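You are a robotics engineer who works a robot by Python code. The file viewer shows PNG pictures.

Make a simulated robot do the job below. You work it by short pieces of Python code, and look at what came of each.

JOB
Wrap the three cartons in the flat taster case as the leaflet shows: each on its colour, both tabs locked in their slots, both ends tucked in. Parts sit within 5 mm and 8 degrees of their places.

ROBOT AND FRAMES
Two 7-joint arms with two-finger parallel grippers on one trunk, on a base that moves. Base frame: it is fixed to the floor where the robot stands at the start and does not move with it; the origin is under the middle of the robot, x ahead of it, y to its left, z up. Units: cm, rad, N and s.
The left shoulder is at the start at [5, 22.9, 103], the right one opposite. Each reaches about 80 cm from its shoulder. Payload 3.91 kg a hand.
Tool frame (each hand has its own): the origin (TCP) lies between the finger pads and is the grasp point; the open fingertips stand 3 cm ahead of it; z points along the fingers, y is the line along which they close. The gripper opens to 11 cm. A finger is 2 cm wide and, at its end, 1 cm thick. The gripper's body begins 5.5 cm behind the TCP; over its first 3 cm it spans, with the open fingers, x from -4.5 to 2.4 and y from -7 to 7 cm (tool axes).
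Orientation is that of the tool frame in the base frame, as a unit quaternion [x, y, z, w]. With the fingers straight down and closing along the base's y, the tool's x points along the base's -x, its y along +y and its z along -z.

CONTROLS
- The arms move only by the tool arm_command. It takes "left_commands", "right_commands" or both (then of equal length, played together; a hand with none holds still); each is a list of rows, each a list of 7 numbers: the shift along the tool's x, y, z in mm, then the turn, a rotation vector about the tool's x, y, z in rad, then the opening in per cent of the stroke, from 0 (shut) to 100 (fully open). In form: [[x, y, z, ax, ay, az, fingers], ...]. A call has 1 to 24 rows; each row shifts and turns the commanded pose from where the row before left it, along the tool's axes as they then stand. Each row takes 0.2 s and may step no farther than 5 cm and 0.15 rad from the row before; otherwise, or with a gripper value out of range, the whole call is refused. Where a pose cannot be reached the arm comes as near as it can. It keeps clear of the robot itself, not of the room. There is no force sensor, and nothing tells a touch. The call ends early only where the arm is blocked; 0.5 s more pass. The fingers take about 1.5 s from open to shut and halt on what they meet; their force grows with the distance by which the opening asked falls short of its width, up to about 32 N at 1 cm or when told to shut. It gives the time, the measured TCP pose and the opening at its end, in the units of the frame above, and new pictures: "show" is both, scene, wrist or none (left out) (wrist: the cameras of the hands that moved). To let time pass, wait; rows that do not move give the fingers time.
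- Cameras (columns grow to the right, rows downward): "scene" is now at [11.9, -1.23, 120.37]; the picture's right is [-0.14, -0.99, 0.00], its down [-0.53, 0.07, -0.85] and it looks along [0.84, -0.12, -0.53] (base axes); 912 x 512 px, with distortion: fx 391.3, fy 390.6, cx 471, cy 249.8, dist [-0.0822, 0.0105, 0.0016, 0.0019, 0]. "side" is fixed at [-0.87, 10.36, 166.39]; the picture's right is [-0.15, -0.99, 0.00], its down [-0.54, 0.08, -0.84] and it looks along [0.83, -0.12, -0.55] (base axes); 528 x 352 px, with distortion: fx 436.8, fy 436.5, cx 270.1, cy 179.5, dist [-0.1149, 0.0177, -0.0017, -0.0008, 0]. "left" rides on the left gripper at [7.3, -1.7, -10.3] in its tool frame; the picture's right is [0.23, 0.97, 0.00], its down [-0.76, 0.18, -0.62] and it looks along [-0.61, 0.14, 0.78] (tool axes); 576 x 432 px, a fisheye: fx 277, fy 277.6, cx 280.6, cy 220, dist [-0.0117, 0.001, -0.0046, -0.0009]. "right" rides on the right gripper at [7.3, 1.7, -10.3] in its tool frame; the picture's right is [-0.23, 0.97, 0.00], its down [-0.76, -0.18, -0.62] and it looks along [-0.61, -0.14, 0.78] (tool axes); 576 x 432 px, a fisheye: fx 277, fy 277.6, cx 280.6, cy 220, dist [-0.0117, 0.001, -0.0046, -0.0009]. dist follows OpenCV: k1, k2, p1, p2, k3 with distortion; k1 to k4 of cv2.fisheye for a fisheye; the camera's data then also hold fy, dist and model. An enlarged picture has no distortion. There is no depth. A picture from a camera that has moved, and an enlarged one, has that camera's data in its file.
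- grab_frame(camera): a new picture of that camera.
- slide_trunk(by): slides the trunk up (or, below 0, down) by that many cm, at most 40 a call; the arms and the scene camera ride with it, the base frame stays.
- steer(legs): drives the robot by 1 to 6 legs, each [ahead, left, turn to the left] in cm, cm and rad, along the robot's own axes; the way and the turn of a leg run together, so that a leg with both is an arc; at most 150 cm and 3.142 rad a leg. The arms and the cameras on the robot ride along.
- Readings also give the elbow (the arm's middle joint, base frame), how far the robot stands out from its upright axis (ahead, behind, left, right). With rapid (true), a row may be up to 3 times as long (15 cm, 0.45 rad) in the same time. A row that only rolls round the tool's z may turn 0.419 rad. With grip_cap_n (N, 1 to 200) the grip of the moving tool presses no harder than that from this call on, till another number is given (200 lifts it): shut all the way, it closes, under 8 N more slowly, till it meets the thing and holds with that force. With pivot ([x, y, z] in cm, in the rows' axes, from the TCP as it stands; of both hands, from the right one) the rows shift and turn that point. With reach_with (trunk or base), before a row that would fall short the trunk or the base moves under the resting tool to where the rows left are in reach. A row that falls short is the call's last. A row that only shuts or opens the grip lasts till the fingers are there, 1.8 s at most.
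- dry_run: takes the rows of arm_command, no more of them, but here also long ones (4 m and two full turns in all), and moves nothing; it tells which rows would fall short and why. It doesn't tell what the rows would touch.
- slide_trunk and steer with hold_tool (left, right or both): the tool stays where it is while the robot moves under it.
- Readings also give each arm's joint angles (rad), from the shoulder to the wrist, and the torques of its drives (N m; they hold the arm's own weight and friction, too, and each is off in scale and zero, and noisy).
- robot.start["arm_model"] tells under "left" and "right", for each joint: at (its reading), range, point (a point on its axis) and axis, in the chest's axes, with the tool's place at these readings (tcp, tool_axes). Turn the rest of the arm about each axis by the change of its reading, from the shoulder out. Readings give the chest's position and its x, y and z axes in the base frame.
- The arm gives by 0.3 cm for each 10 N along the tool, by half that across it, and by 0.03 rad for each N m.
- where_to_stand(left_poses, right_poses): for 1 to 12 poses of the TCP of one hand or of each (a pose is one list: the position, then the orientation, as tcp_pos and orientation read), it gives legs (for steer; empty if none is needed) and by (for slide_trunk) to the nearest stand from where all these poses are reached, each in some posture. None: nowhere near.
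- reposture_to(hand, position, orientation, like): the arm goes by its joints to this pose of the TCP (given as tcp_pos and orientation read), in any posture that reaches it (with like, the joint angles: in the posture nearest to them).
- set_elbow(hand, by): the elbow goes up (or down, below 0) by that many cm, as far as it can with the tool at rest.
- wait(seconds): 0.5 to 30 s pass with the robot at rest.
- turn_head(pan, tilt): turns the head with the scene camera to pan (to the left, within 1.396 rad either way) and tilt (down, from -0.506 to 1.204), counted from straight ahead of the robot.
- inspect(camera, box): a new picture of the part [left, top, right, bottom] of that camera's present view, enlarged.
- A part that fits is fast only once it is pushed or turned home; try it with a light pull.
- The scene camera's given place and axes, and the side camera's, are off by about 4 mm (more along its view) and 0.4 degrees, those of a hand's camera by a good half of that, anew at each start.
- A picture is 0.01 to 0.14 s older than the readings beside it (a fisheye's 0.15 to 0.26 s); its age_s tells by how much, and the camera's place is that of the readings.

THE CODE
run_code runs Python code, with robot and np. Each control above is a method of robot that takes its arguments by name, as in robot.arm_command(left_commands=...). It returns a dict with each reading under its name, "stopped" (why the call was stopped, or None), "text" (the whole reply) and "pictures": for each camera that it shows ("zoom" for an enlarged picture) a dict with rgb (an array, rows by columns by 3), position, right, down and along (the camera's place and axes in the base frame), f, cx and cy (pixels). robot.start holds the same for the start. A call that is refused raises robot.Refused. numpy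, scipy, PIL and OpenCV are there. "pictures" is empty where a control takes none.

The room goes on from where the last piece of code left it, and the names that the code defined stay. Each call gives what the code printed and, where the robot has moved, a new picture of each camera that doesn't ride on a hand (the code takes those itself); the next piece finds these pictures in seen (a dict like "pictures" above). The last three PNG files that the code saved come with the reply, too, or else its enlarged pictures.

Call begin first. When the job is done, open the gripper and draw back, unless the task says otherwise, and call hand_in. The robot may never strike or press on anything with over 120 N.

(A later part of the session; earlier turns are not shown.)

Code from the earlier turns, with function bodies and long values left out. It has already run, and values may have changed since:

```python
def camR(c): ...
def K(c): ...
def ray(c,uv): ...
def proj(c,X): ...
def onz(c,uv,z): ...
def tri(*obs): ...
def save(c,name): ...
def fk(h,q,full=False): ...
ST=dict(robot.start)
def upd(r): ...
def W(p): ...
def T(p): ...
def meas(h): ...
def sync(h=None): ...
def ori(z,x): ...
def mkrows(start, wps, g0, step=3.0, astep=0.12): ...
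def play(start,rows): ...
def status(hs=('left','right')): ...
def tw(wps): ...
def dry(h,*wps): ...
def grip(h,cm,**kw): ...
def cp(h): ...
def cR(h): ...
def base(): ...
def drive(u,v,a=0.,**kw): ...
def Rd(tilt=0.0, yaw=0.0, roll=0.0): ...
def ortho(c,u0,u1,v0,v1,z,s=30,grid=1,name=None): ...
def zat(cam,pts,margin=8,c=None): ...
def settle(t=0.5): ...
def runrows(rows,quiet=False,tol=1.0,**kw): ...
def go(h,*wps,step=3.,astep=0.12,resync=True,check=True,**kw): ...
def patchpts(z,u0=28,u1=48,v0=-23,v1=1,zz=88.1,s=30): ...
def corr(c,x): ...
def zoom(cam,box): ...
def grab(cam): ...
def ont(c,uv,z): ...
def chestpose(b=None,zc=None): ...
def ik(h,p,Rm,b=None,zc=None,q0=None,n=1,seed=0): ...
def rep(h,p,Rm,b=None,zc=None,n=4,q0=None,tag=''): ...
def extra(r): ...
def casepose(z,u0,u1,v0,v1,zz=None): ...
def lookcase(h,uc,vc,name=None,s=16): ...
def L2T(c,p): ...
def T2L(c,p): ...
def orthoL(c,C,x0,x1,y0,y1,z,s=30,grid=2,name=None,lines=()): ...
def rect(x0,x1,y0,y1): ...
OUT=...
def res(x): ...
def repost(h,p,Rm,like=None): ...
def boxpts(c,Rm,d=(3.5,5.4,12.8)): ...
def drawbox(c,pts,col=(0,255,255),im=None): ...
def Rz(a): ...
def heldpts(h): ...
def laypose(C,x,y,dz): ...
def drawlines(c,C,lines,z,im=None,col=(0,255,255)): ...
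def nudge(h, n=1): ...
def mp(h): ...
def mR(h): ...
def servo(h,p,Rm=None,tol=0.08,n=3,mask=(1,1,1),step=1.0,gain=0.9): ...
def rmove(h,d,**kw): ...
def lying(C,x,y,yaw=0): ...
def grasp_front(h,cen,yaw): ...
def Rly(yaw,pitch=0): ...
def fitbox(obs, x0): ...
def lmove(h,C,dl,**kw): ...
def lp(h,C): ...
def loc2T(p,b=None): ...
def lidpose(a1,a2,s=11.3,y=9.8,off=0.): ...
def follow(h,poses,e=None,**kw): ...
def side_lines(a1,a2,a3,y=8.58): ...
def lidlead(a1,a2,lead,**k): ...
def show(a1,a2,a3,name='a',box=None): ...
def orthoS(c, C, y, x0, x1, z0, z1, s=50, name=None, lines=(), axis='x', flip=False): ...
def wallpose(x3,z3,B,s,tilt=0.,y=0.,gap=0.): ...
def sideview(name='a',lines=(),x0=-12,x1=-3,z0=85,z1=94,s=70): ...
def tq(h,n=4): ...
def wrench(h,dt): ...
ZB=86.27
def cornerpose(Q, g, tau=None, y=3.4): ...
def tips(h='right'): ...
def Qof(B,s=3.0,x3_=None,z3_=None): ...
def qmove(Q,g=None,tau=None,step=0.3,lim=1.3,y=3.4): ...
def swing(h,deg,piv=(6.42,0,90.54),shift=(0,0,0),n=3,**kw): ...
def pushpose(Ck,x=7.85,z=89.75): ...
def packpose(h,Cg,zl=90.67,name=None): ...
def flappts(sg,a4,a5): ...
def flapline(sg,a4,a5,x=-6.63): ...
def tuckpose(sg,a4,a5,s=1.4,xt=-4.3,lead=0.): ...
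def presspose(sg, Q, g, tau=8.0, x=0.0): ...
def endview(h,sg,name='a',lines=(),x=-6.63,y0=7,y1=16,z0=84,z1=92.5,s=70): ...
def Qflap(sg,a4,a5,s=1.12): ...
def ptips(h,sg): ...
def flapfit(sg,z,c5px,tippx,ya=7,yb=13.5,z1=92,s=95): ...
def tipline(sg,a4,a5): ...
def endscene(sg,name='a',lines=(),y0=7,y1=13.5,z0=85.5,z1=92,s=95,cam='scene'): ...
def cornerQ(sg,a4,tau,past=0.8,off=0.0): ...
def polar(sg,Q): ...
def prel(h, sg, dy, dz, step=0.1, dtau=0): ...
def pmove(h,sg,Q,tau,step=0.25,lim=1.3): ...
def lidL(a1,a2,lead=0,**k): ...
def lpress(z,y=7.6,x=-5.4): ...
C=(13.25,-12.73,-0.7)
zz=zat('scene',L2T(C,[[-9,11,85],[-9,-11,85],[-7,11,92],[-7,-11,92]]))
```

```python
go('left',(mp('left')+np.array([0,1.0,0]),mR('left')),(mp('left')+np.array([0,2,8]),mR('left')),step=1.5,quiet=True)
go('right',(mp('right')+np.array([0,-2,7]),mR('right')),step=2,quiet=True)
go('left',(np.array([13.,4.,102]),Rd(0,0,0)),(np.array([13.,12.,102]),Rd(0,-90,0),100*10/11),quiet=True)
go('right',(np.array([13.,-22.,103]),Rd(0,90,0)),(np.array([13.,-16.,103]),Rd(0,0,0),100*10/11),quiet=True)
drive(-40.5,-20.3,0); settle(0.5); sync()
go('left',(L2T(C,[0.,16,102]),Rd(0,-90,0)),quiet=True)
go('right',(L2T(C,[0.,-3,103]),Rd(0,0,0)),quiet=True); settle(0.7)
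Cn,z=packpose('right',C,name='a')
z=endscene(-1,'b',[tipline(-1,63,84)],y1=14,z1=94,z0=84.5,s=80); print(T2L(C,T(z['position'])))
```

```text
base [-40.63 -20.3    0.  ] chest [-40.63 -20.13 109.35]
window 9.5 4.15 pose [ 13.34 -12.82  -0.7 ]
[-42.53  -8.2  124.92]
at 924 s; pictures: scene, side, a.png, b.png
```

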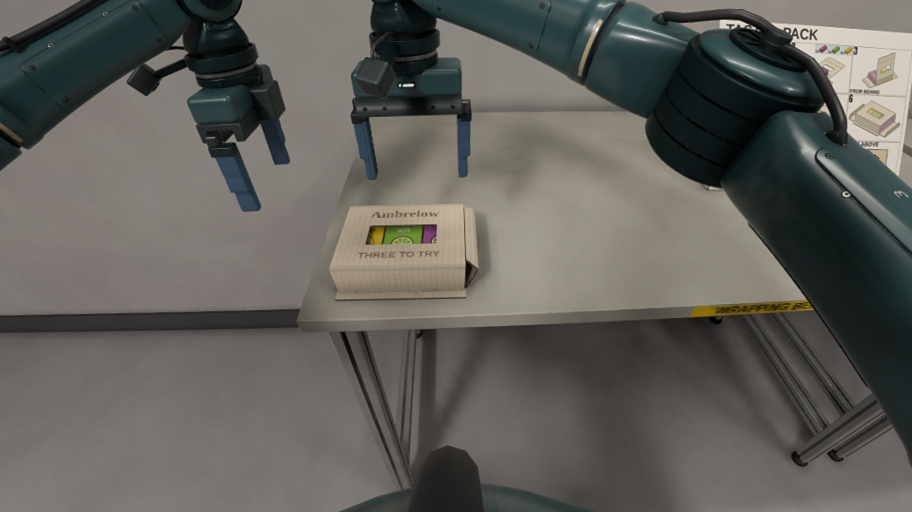

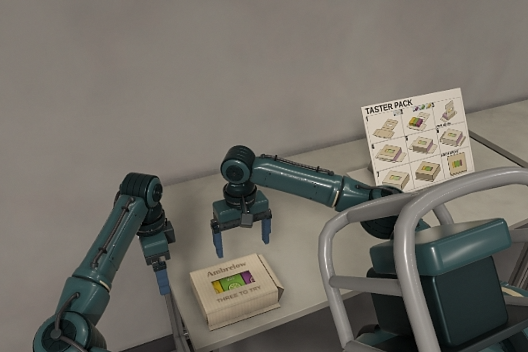

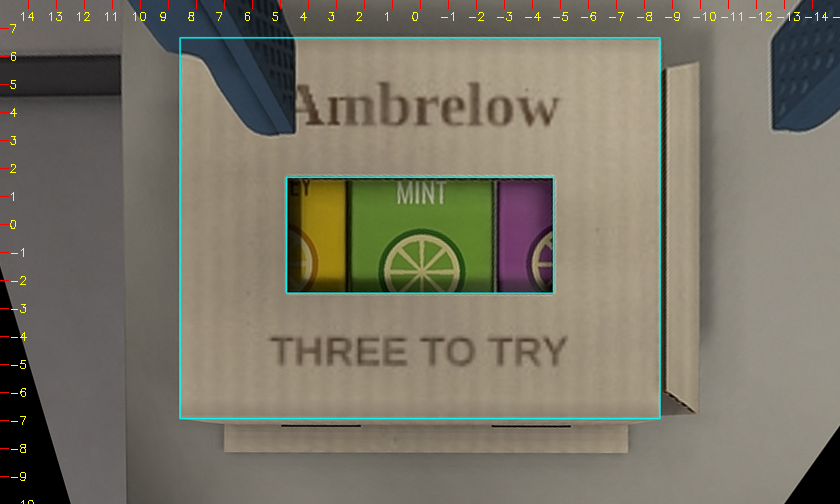

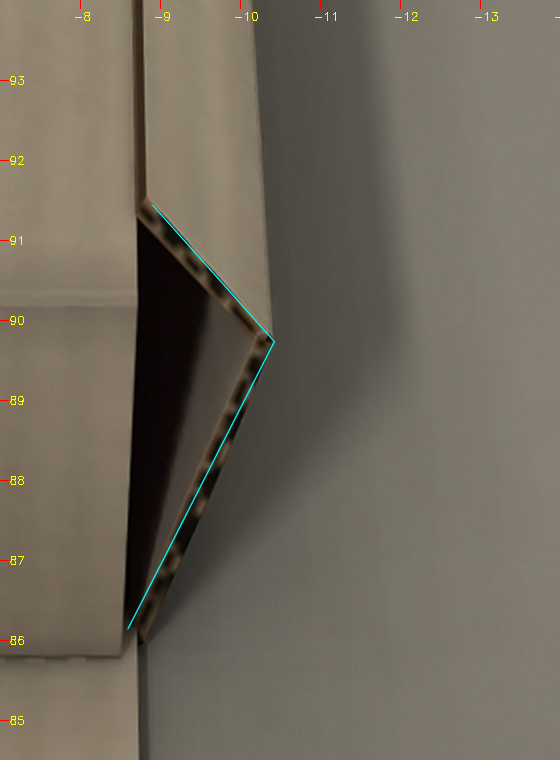

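```python
C=(13.2,-12.87,-0.7)
go('right',(L2T(C,[0.,-8,101]),Rd(0,0,0)),quiet=True)
RB=Rd(0,-90+C[2],0)
go('left',(L2T(C,[0.,11.2,98]),RB),(L2T(C,[-0.2,10.7,92.4]),RB),step=1.5,quiet=True)
servo('left',L2T(C,[-0.2,10.3,92.3]),RB); servo('left',L2T(C,[-0.2,9.92,92.3]),RB,step=0.15,n=2); print(tips('left'))
g=ST['right_finger_gap']; q0=Qflap(-1,67,83,1.0); print(q0)
go('right',presspose(-1,q0+[-0.3,3],g,10),presspose(-1,q0+[-0.2,1.0],g,10),step=1.0,quiet=True)
pmove('right',-1,q0+[-0.1,0.3],10,step=0.2); settle(0.5); print(ptips('right',-1))
z=endscene(-1,'a',[tipline(-1,67,83)],y1=14,z1=97,z0=85.5,s=80); save(grab('right'),'c')
```

```text
left servo err [-0.04  0.03  0.04]
left servo err [ 0.05 -0.06  0.16]
(array([ 4.85,  9.87, 89.48]), array([-5.11,  9.83, 89.44]))
[-9.37 90.46]
Q [-0.03 -9.52 90.81] aim [-9.47 90.76] inner [ 0.29 92.54] lag [ 0.2  -0.04  0.06] gap 9.96
(array([-0.03, -9.57, 90.83]), array([-0.04,  0.24, 92.56]))
at 934 s; pictures: scene, side, a.png, c.png
```

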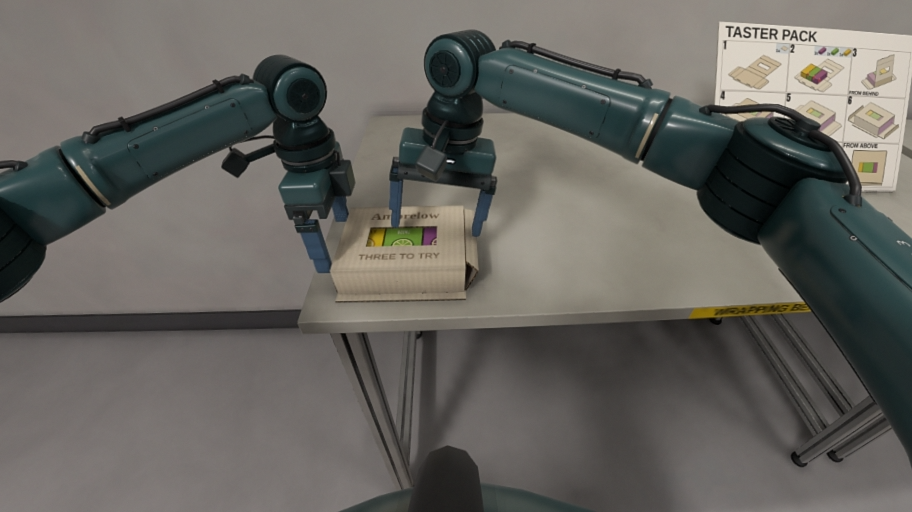

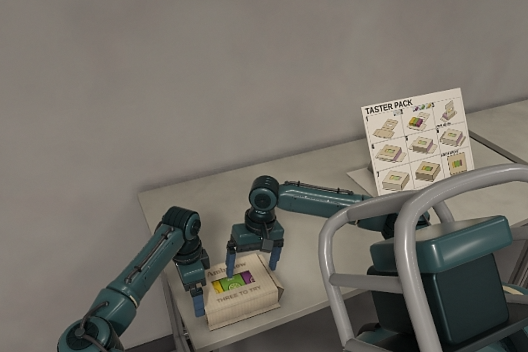

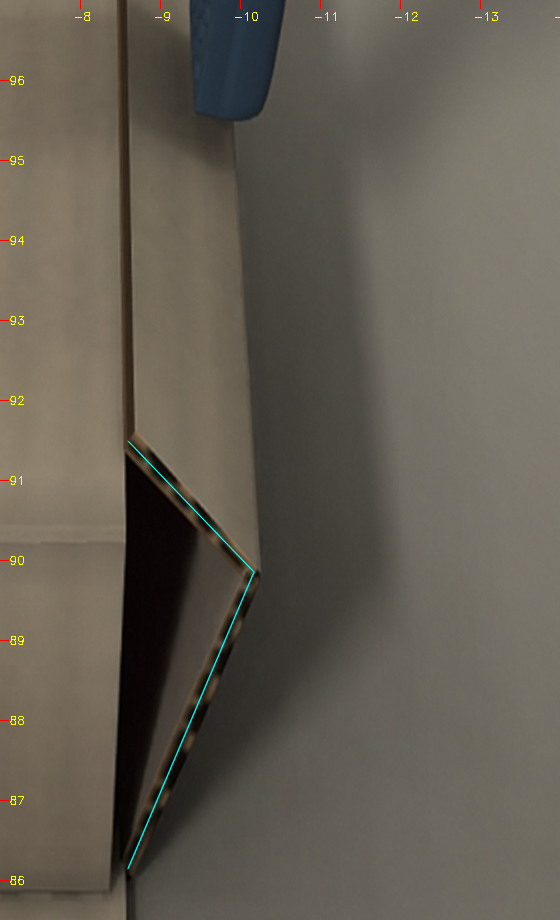

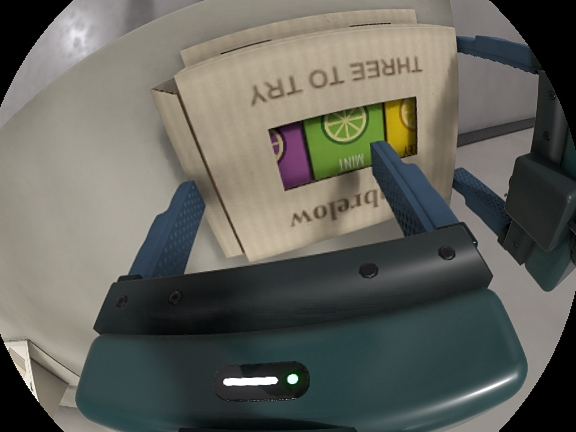

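```python
prel('right',-1,0.17,-0.42,step=0.1)
z=endscene(-1,'a',[tipline(-1,67,83)],y1=14,z1=97,z0=85.5,s=80)
prel('right',-1,-0.3,-0.3,step=0.07)
z=endscene(-1,'b',[tipline(-1,63,94)],y1=14,z1=97,z0=85.5,s=80)
```

```text
Q [ 0.07 -9.34 90.44] [ 4.37 80.19] inner [ 0.5  92.12] lag [ 0.09 -0.08  0.03] gap 9.99
Q [ 0.02 -9.73 90.32] [ 4.33 74.81] inner [ 0.11 92.01] lag [ 0.16  0.02 -0.15] gap 9.99
at 938 s; pictures: scene, side, a.png, b.png
```

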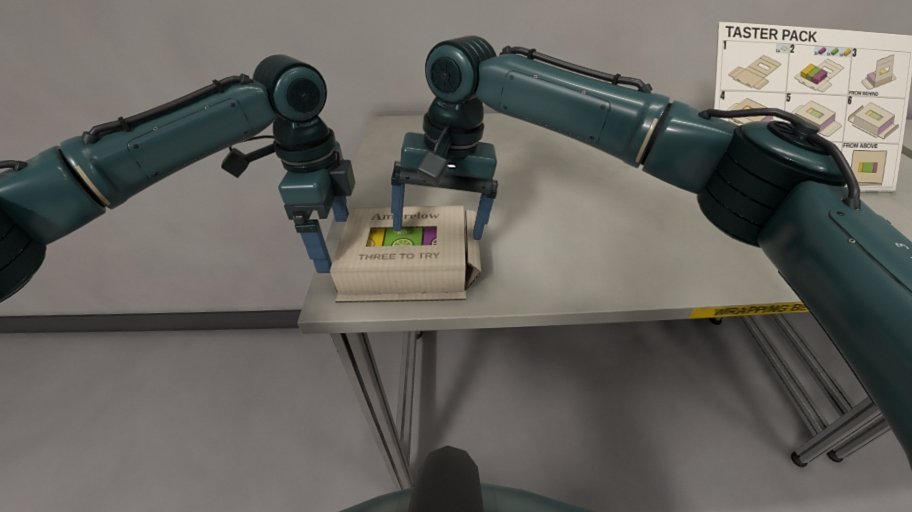

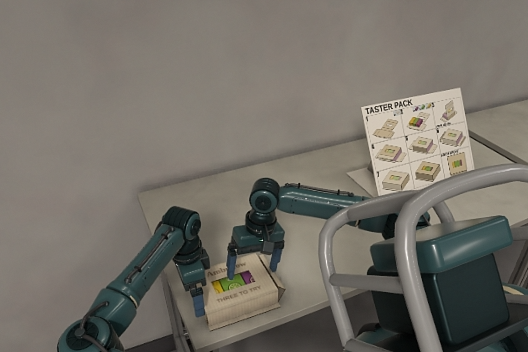

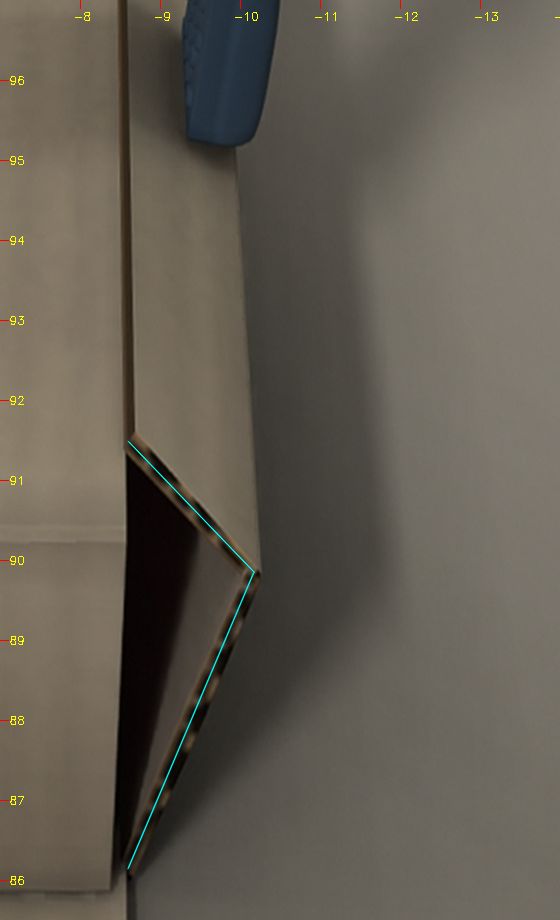

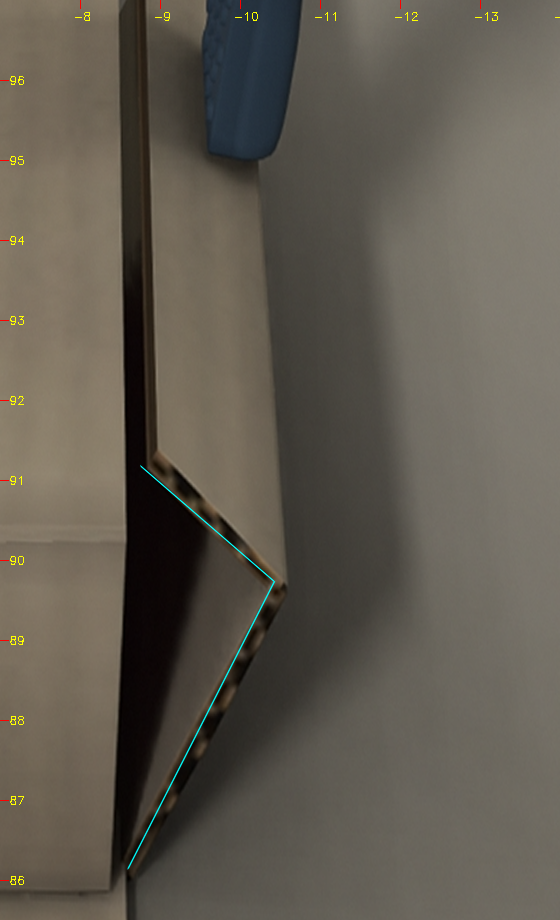

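```python
prel('right',-1,0.0,-0.33,step=0.07,dtau=-1.0)
z=endscene(-1,'a',[tipline(-1,61,103)],y1=14,z1=97,z0=85.5,s=80)
```

```text
Q [ 0.01 -9.72 90.07] [ 4.09 74.07] inner [ 0.16 91.56] lag [ 0.19 -0.01 -0.21] gap 9.99
at 940 s; pictures: scene, side, a.png
```

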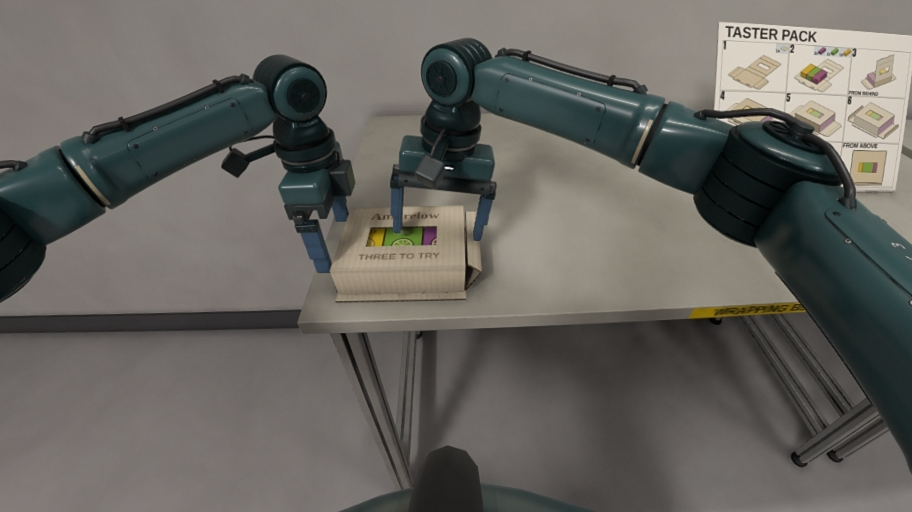

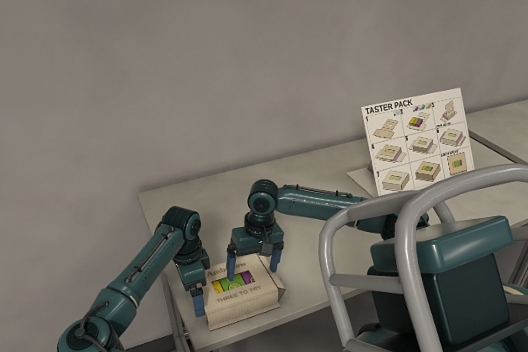

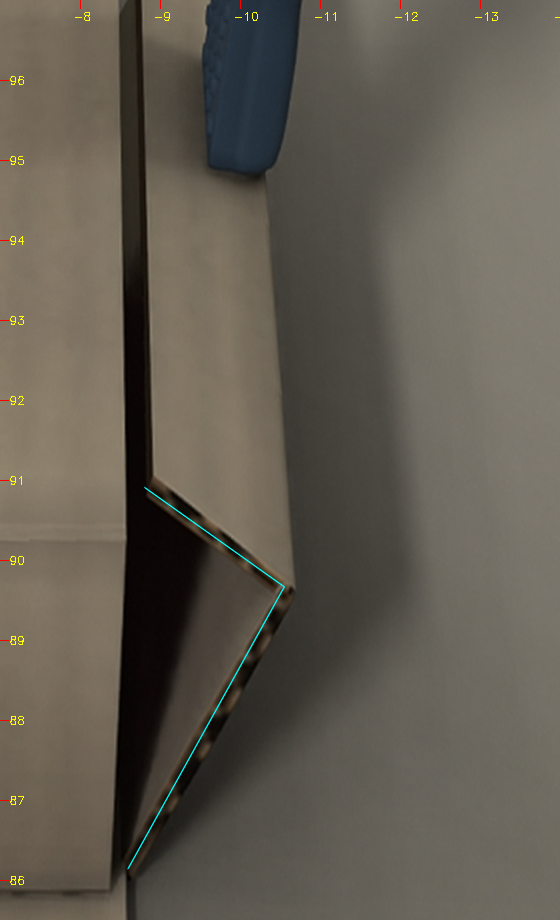

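```python
prel('right',-1,0.32,0.02,step=0.08)
z=endscene(-1,'a',[tipline(-1,65,104)],y1=14,z1=97,z0=85.5,s=80)
prel('right',-1,0.35,0.07,step=0.08)
z=endscene(-1,'b',[tipline(-1,70,104)],y1=14,z1=97,z0=85.5,s=80)
```

```text
Q [-0.04 -9.55 90.12] [ 4.09 76.51] inner [ 0.33 91.61] lag [ 0.24  0.14 -0.24] gap 10.0
Q [ 0.02 -9.13 90.16] [ 4.05 82.51] inner [ 0.76 91.65] lag [ 0.17  0.06 -0.21] gap 10.0
at 943 s; pictures: scene, side, a.png, b.png
```

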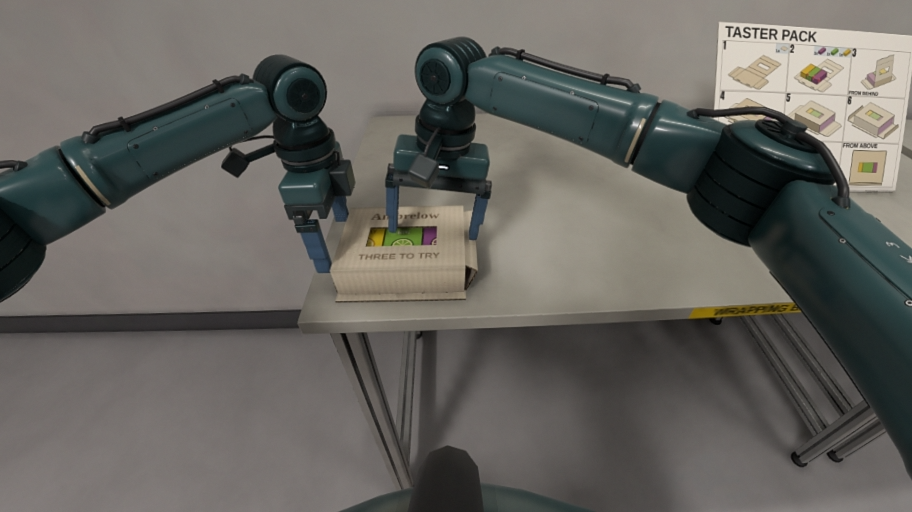

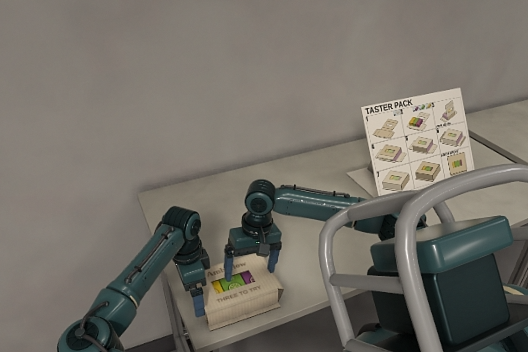

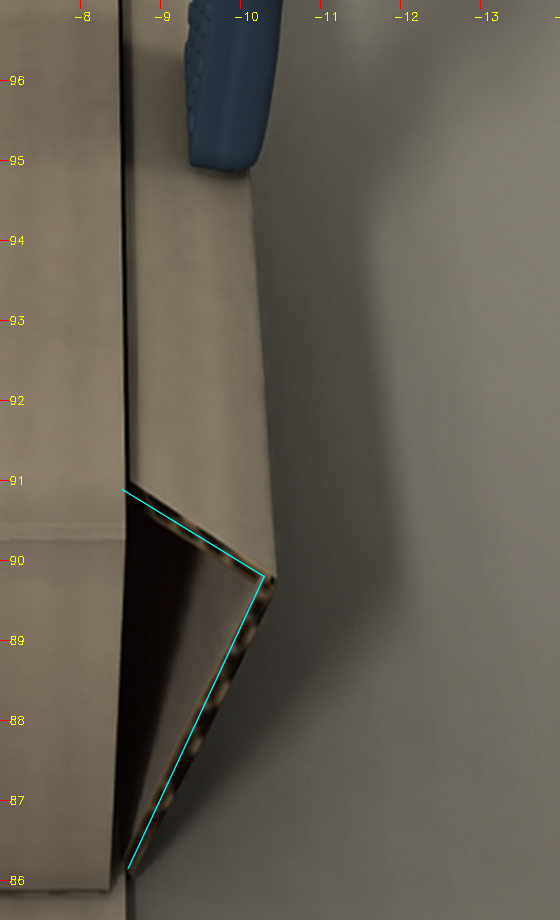

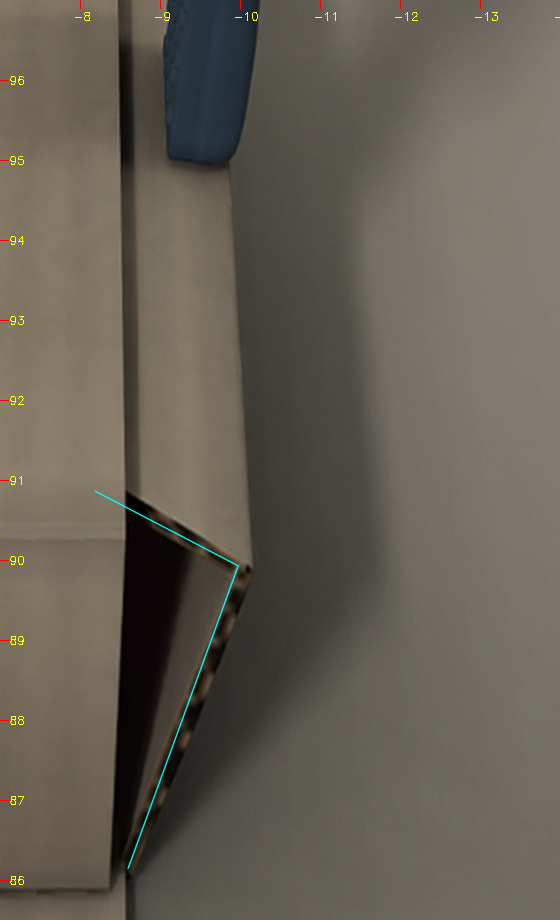

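```python
prel('right',-1,0.45,0.11,step=0.08)
prel('right',-1,0.05,0.3,step=0.06)
prel('right',-1,-0.1,0.35,step=0.1)
prel('right',-1,-0.25,0.4,step=0.2)
z=endscene(-1,'a',[tipline(-1,75,102)],y1=14,z1=97,z0=84.5,s=75)
zz=zat('scene',L2T(C,[[-9,11,85],[-9,-11,85],[-7,11,92],[-7,-11,92]])); save(zz,'c')
```

```text
Q [ 0.16 -8.74 90.28] [ 4.14 88.03] inner [ 1.17 91.73] lag [ 0.05  0.1  -0.2 ] gap 10.02
Q [-0.03 -8.53 90.47] [ 4.33 90.97] inner [ 1.35 92.02] lag [ 0.23 -0.02 -0.14] gap 10.0
Q [ 0.07 -8.51 90.58] [ 4.44 91.1 ] inner [ 1.33 92.16] lag [ 0.13 -0.1   0.09] gap 9.97
Q [ 0.13 -8.94 91.05] [ 4.92 86.08] inner [ 0.91 92.63] lag [0.07 0.07 0.02] gap 9.97
at 950 s; pictures: scene, side, a.png, c.png
```

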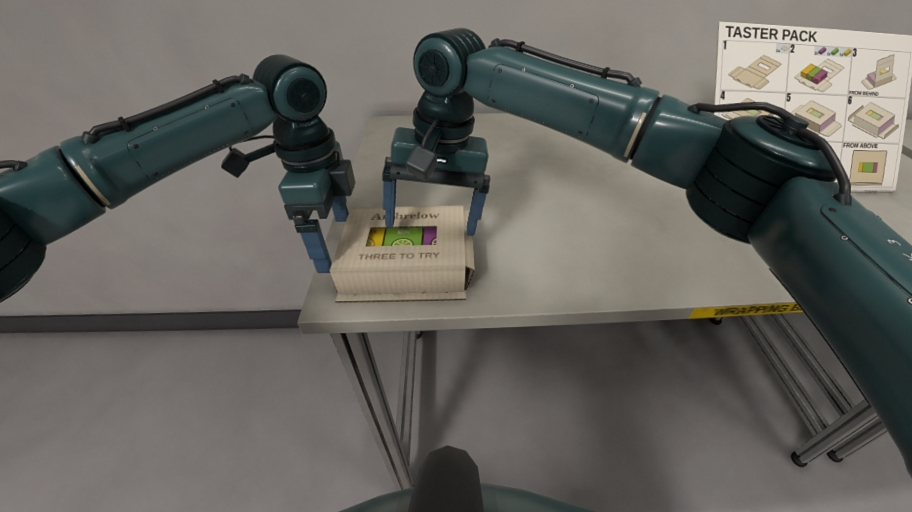

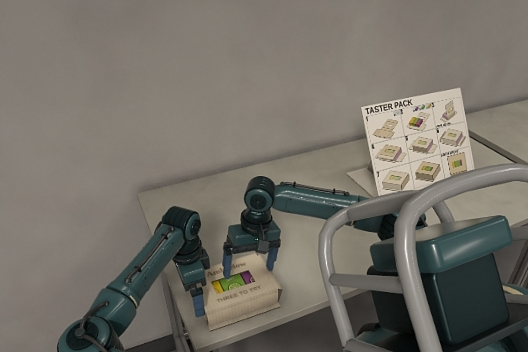

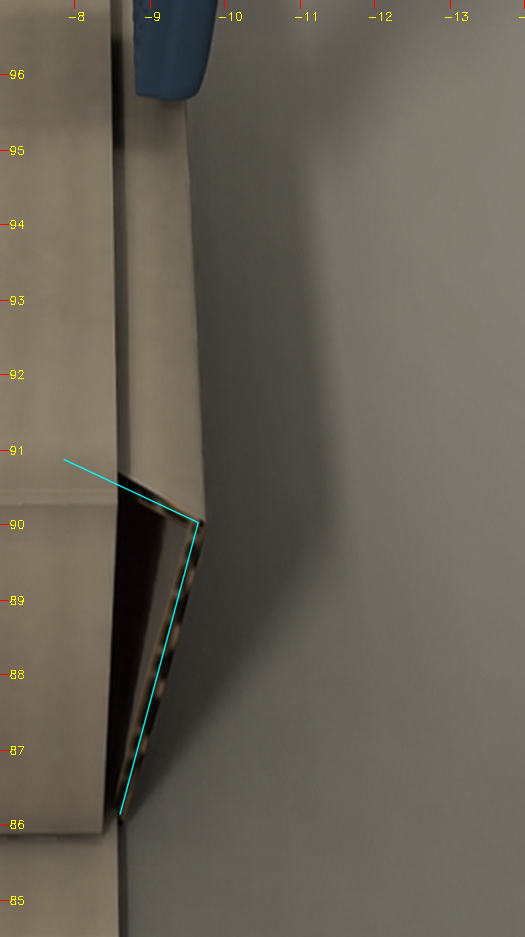

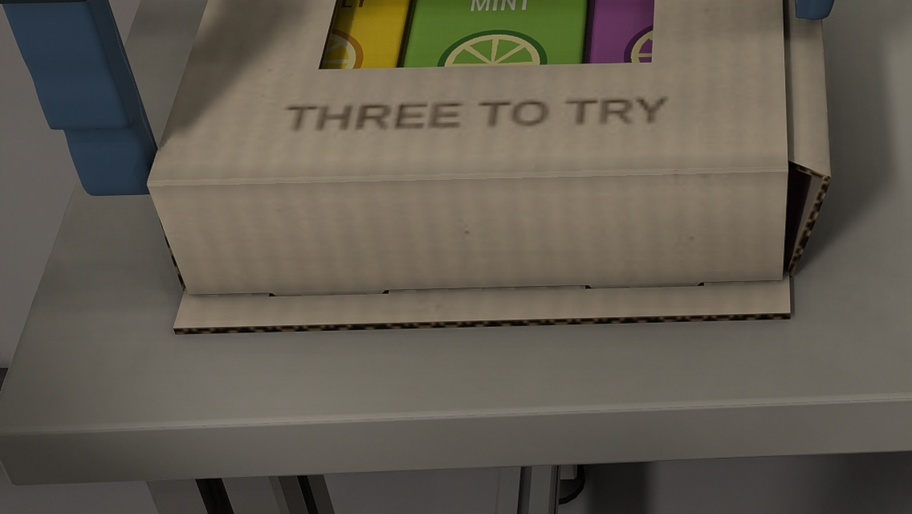

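```python
pmove('right',-1,np.array([-10.35,91.0]),12,step=0.4)
pmove('right',-1,np.array([-10.2,89.65]),11,step=0.4)
pmove('right',-1,np.array([-9.65,89.65]),10,step=0.2)
pmove('right',-1,np.array([-9.2,89.7]),10,step=0.12)
pmove('right',-1,np.array([-8.8,89.7]),10,step=0.1)
settle(0.5)
z=endscene(-1,'a',[tipline(-1,90,90)],y1=14,z1=97,z0=84.5,s=70)
zz=zat('scene',L2T(C,[[-9,11,85],[-9,-11,85],[-7,11,92],[-7,-11,92]])); save(zz,'b'); status()
```

```text
Q [  0.02 -10.29  90.86] aim [-10.35  91.  ] inner [-0.54 92.93] lag [0.08 0.02 0.16] gap 9.97
Q [ -0.04 -10.21  89.75] aim [-10.2   89.65] inner [-0.42 91.67] lag [0.12 0.03 0.05] gap 9.97
Q [ 0.09 -9.85 89.66] aim [-9.65 89.65] inner [ 0.06 91.36] lag [0.01 0.17 0.05] gap 10.05
Q [ 0.04 -9.17 89.69] aim [-9.2 89.7] inner [ 0.74 91.37] lag [-0.01  0.12  0.09] gap 10.05
Q [-0.02 -8.85 89.82] aim [-8.8 89.7] inner [ 1.07 91.48] lag [0.   0.13 0.01] gap 10.06
left T [13.16 -2.98 92.5 ] z [ 0.  0. -1.] x [0.01 1.   0.  ] gap 9.96 err [ 0.12 -0.22 -0.03] 0.005 q [ 1.52  0.56 -1.44  1.41  1.51 -1.66 -0.75]
right T [ 13.14 -17.24  93.62] z [ 0.    0.17 -0.99] x [-1.    0.01 -0.  ] gap 10.06 err [ 0.   -0.12  0.  ] 0.007 q [ 1.54  0.12 -1.44  1.14  1.57 -1.54  1.03]
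at 957 s; pictures: scene, side, a.png, b.png
```

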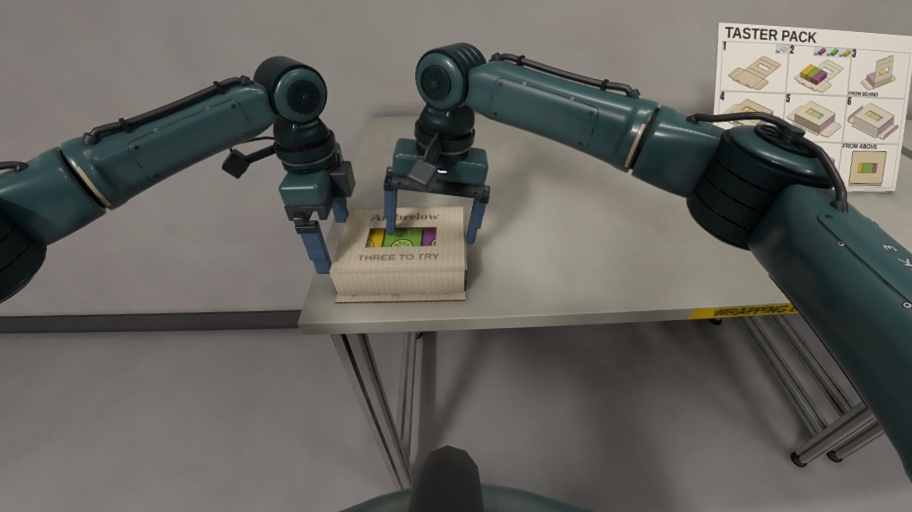

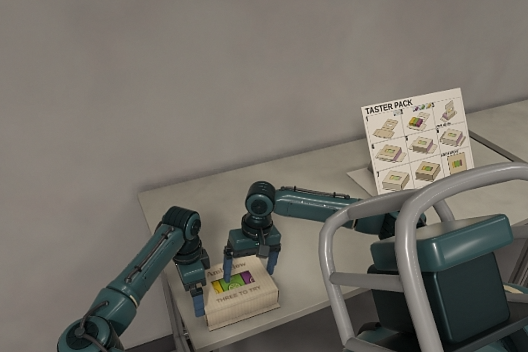

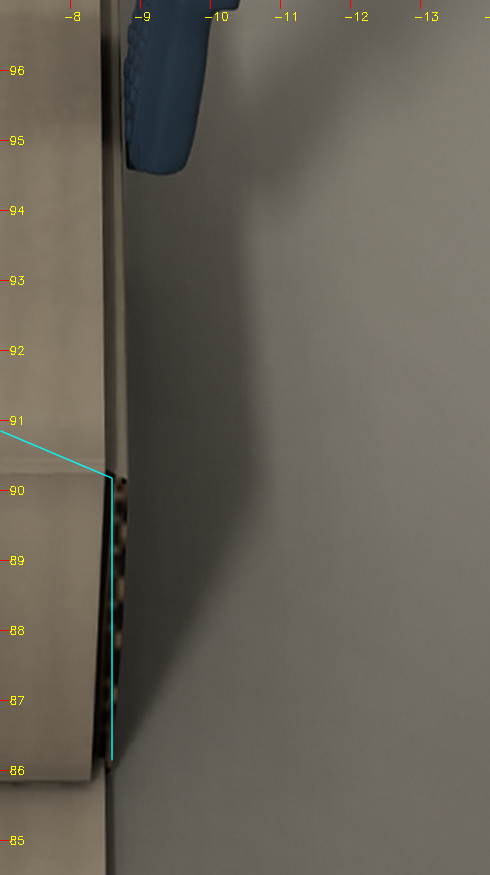

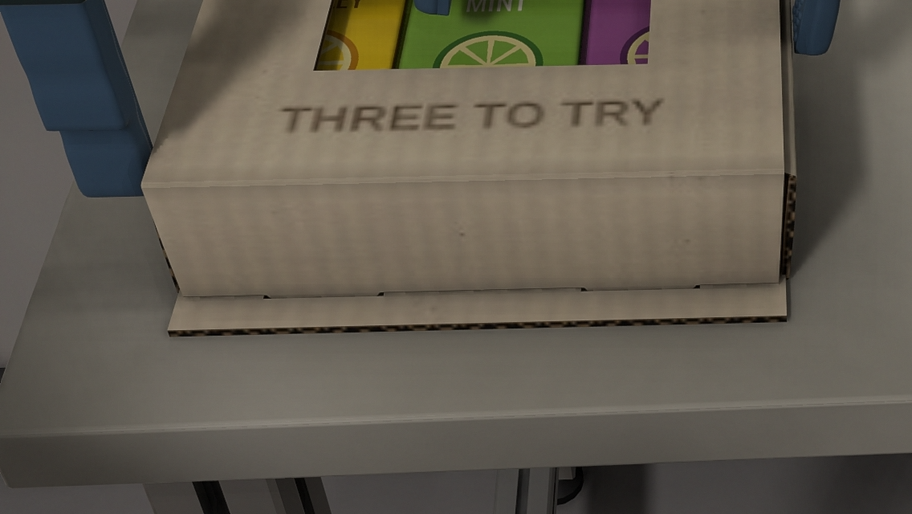

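```python
prel('right',-1,0.32,-0.06,step=0.08)
z=endscene(-1,'a',[tipline(-1,90,90)],y1=14,z1=97,z0=84.5,s=70)
prel('right',-1,-0.8,0.05,step=0.1)
prel('right',-1,-0.7,0.0,step=0.2)
z=endscene(-1,'b',[tipline(-1,90,90)],y1=14,z1=97,z0=84.5,s=70)
zz=zat('scene',L2T(C,[[-9,11,85],[-9,-11,85],[-7,11,92],[-7,-11,92]])); save(zz,'c'); status()
```

```text
Q [-0.03 -8.45 89.81] [ 3.68 92.32] inner [ 1.47 91.49] lag [ 0.02  0.06 -0.05] gap 10.06
Q [-0.17 -9.01 89.77] [ 3.65 83.56] inner [ 0.84 91.52] lag [ 0.15 -0.12  0.01] gap 10.0
Q [-0.03 -9.83 89.65] [ 3.72 70.7 ] inner [ 0.02 91.4 ] lag [ 0.   -0.    0.13] gap 10.0
left T [13.22 -2.88 92.43] z [ 0. -0. -1.] x [ 0.01  1.   -0.  ] gap 9.96 err [ 0.18 -0.13 -0.1 ] 0.003 q [ 1.52  0.56 -1.44  1.41  1.51 -1.67 -0.75]
right T [ 13.12 -18.3   93.48] z [ 0.    0.18 -0.98] x [-1.    0.01  0.  ] gap 10.0 err [-0.    0.   -0.13] 0.003 q [ 1.53  0.16 -1.42  1.17  1.57 -1.54  1.02]
at 963 s; pictures: scene, side, a.png, b.png, c.png
```

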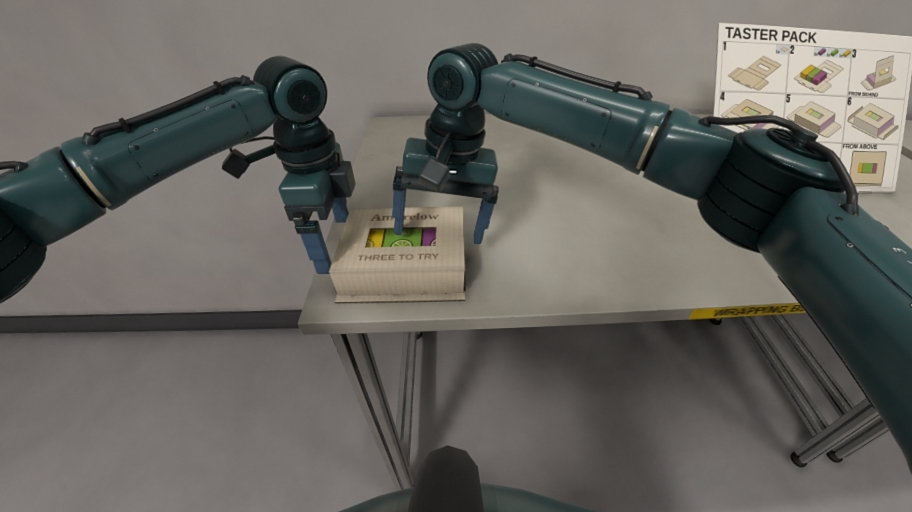

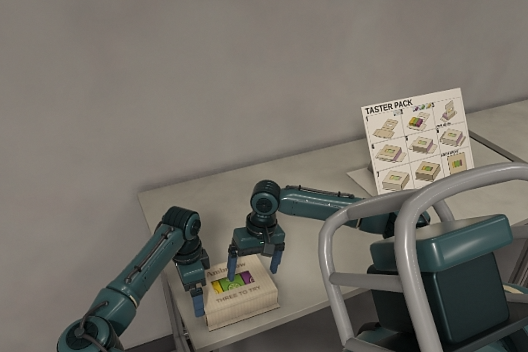

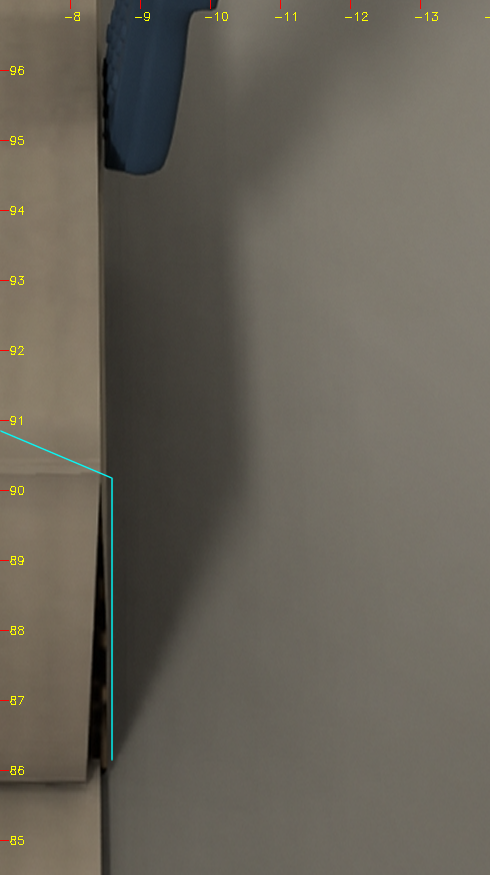

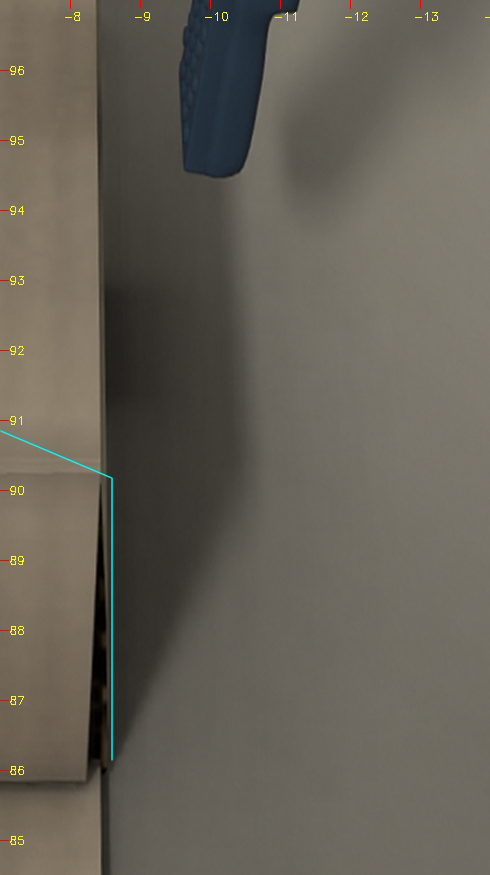

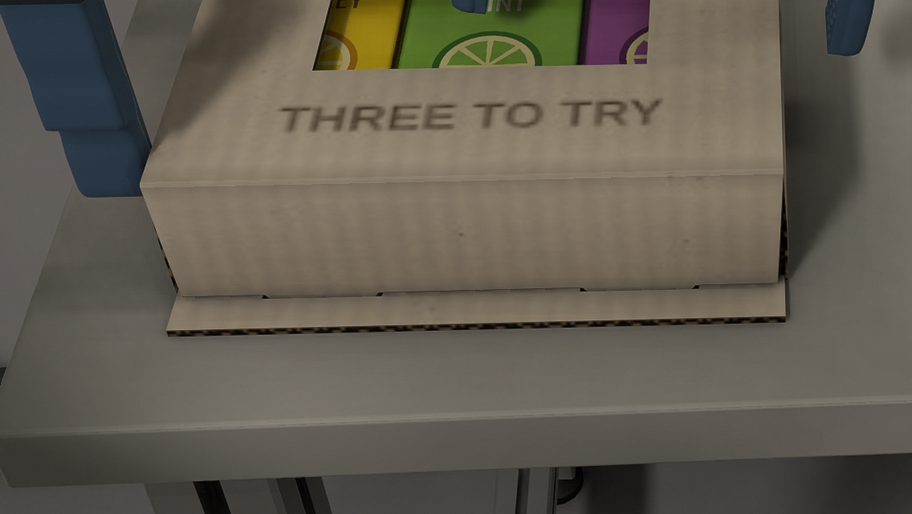

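```python
go('right',(mp('right')+np.array([0,-0.8,0]),mR('right')),(mp('right')+np.array([0,-2,8]),mR('right')),step=1.5,quiet=True)
go('left',(mp('left')+np.array([0,1.0,0]),mR('left')),(mp('left')+np.array([0,1.5,5]),mR('left')),(mp('left')+np.array([0,9,10]),mR('left')),step=1.5,quiet=True)
go('right',(L2T(C,[0.,-2.5,103]),Rd(0,0,0)),quiet=True); settle(1.0)
Cn,z=packpose('right',C,name='a')
zz=zat('scene',L2T(C,[[-9,11,85],[-9,-11,85],[7,11,92],[7,-11,92]])); save(zz,'b')
go('right',(L2T(C,[0.,-18,102]),Rd(0,90,0)),quiet=True)
def sqpose(sg,Ck,y=8.72,x=-3.4,z=87.3,tau=7.):
    # the fingertips' inner edge at (y,z); tool leans outward, closes along x, camera outward
    a=np.radians(tau); t=np.array([0,-sg*np.sin(a),-np.cos(a)]); c=np.array([0,-sg*np.cos(a),np.sin(a)])
    return L2T(Ck,np.array([x,sg*y,z])-c*1.0-t*3),Rz(Ck[2])@ori(t,[0,sg,0])
for h,sg in (('left',1),('right',-1)):
    print(h); rep(h,*sqpose(sg,Cn),[-51.5,-12.7,0],109.5,n=1,q0=ST[h+'_joint angles'])
```

```text
window 9.53 4.14 pose [ 13.3  -12.7   -0.86]
left
 left err 0.00 mar 0.47 [ 1.52  0.22 -1.47  0.82  1.58 -1.54 -0.99] elbow [-16.  15. 108.] wrist [ 10.  -0. 109.]
right
 right err 0.00 mar 0.48 [ 1.52  0.23 -1.48  0.85  1.58 -1.53 -0.94] elbow [-16. -41. 108.] wrist [ 10. -25. 109.]
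at 973 s; pictures: scene, side, a.png, b.png
```

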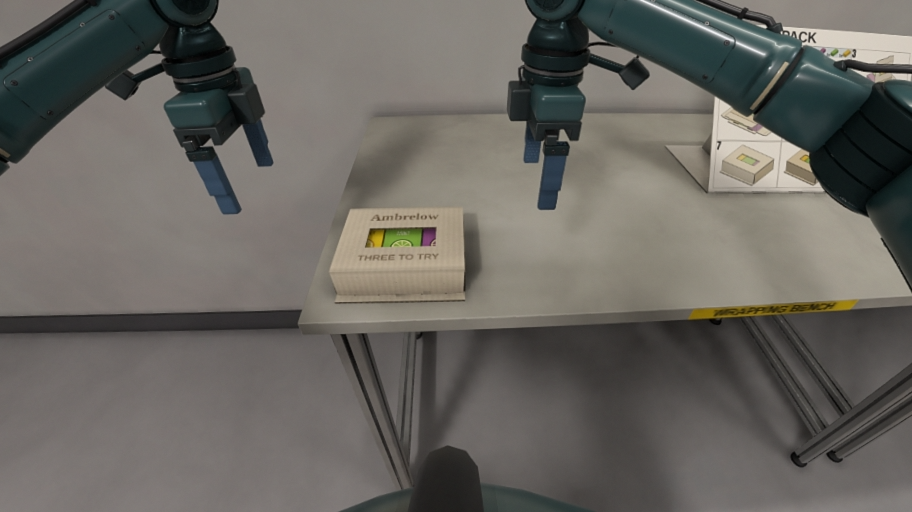

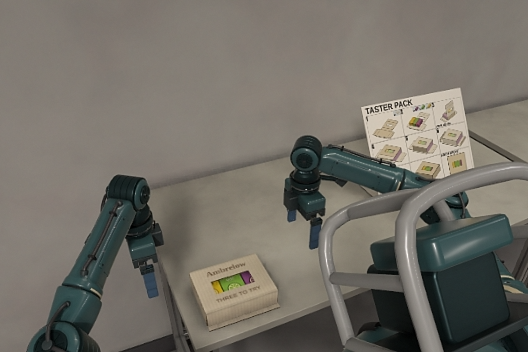

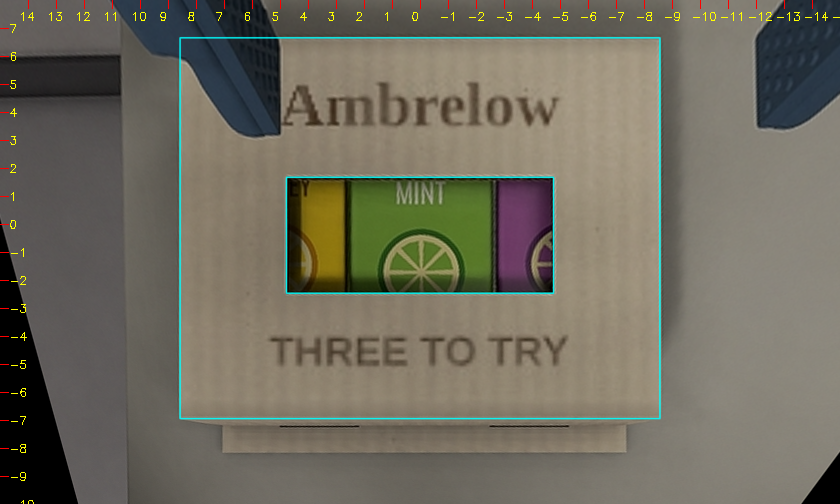

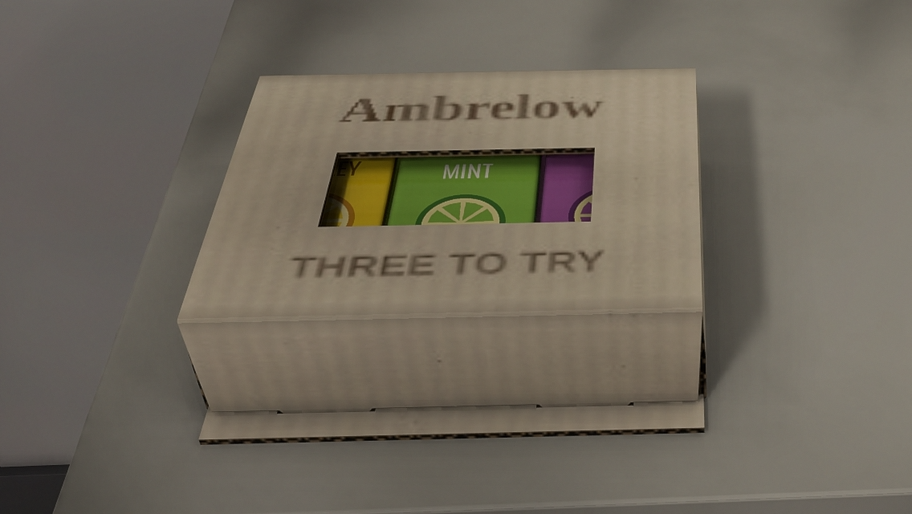

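```python
C=(13.15,-12.72,-0.86)
drive(-51.5,-12.7,0); upd(robot.turn_head(pan=0.0,tilt=0.72)); sync()
for h,sg in (('left',1),('right',-1)):
    go(h,(*sqpose(sg,C,y=11.0,z=94),100*3/11),step=2.5,quiet=True); go(h,sqpose(sg,C,y=10.2,z=87.5),step=1.2,quiet=True); servo(h,*sqpose(sg,C,y=9.4,z=87.4),tol=0.1,n=2,step=0.3)
settle(0.7); status()
def sqtip(h,sg): 
    Rl=Rz(-C[2])@mR(h); return lp(h,C)+Rl[:,2]*3-Rl[:,0]*1.0
print(sqtip('left',1),sqtip('right',-1))
zz=zat('scene',L2T(C,[[-9,14,85],[-9,-14,85],[7,14,92],[7,-14,92]])); save(drawlines(zz,C,OUT[:3],ZB),'a')
```

```text
base [-51.03 -12.27   0.01] chest [-51.2  -12.23 109.79]
left servo err [ 0.    0.04 -0.09]
right servo err [ 0.01 -0.04 -0.02]
left T [ 9.99 -2.02 90.38] z [-0.01 -0.12 -0.99] x [ 0.02  0.99 -0.12] gap 3.01 err [ 0.2  -0.07 -0.02] 0.004 q [ 1.47  0.22 -1.35  0.84  1.47 -1.58 -0.98]
right T [  9.6  -23.48  90.24] z [ 0.    0.12 -0.99] x [-0.02 -0.99 -0.12] gap 3.05 err [-0.09 -0.1   0.04] 0.002 q [ 1.48  0.28 -1.39  0.91  1.5  -1.56 -0.93]
[-3.34  9.3  87.52] [-3.39 -9.45 87.39]
at 987 s; pictures: scene, side, a.png
```

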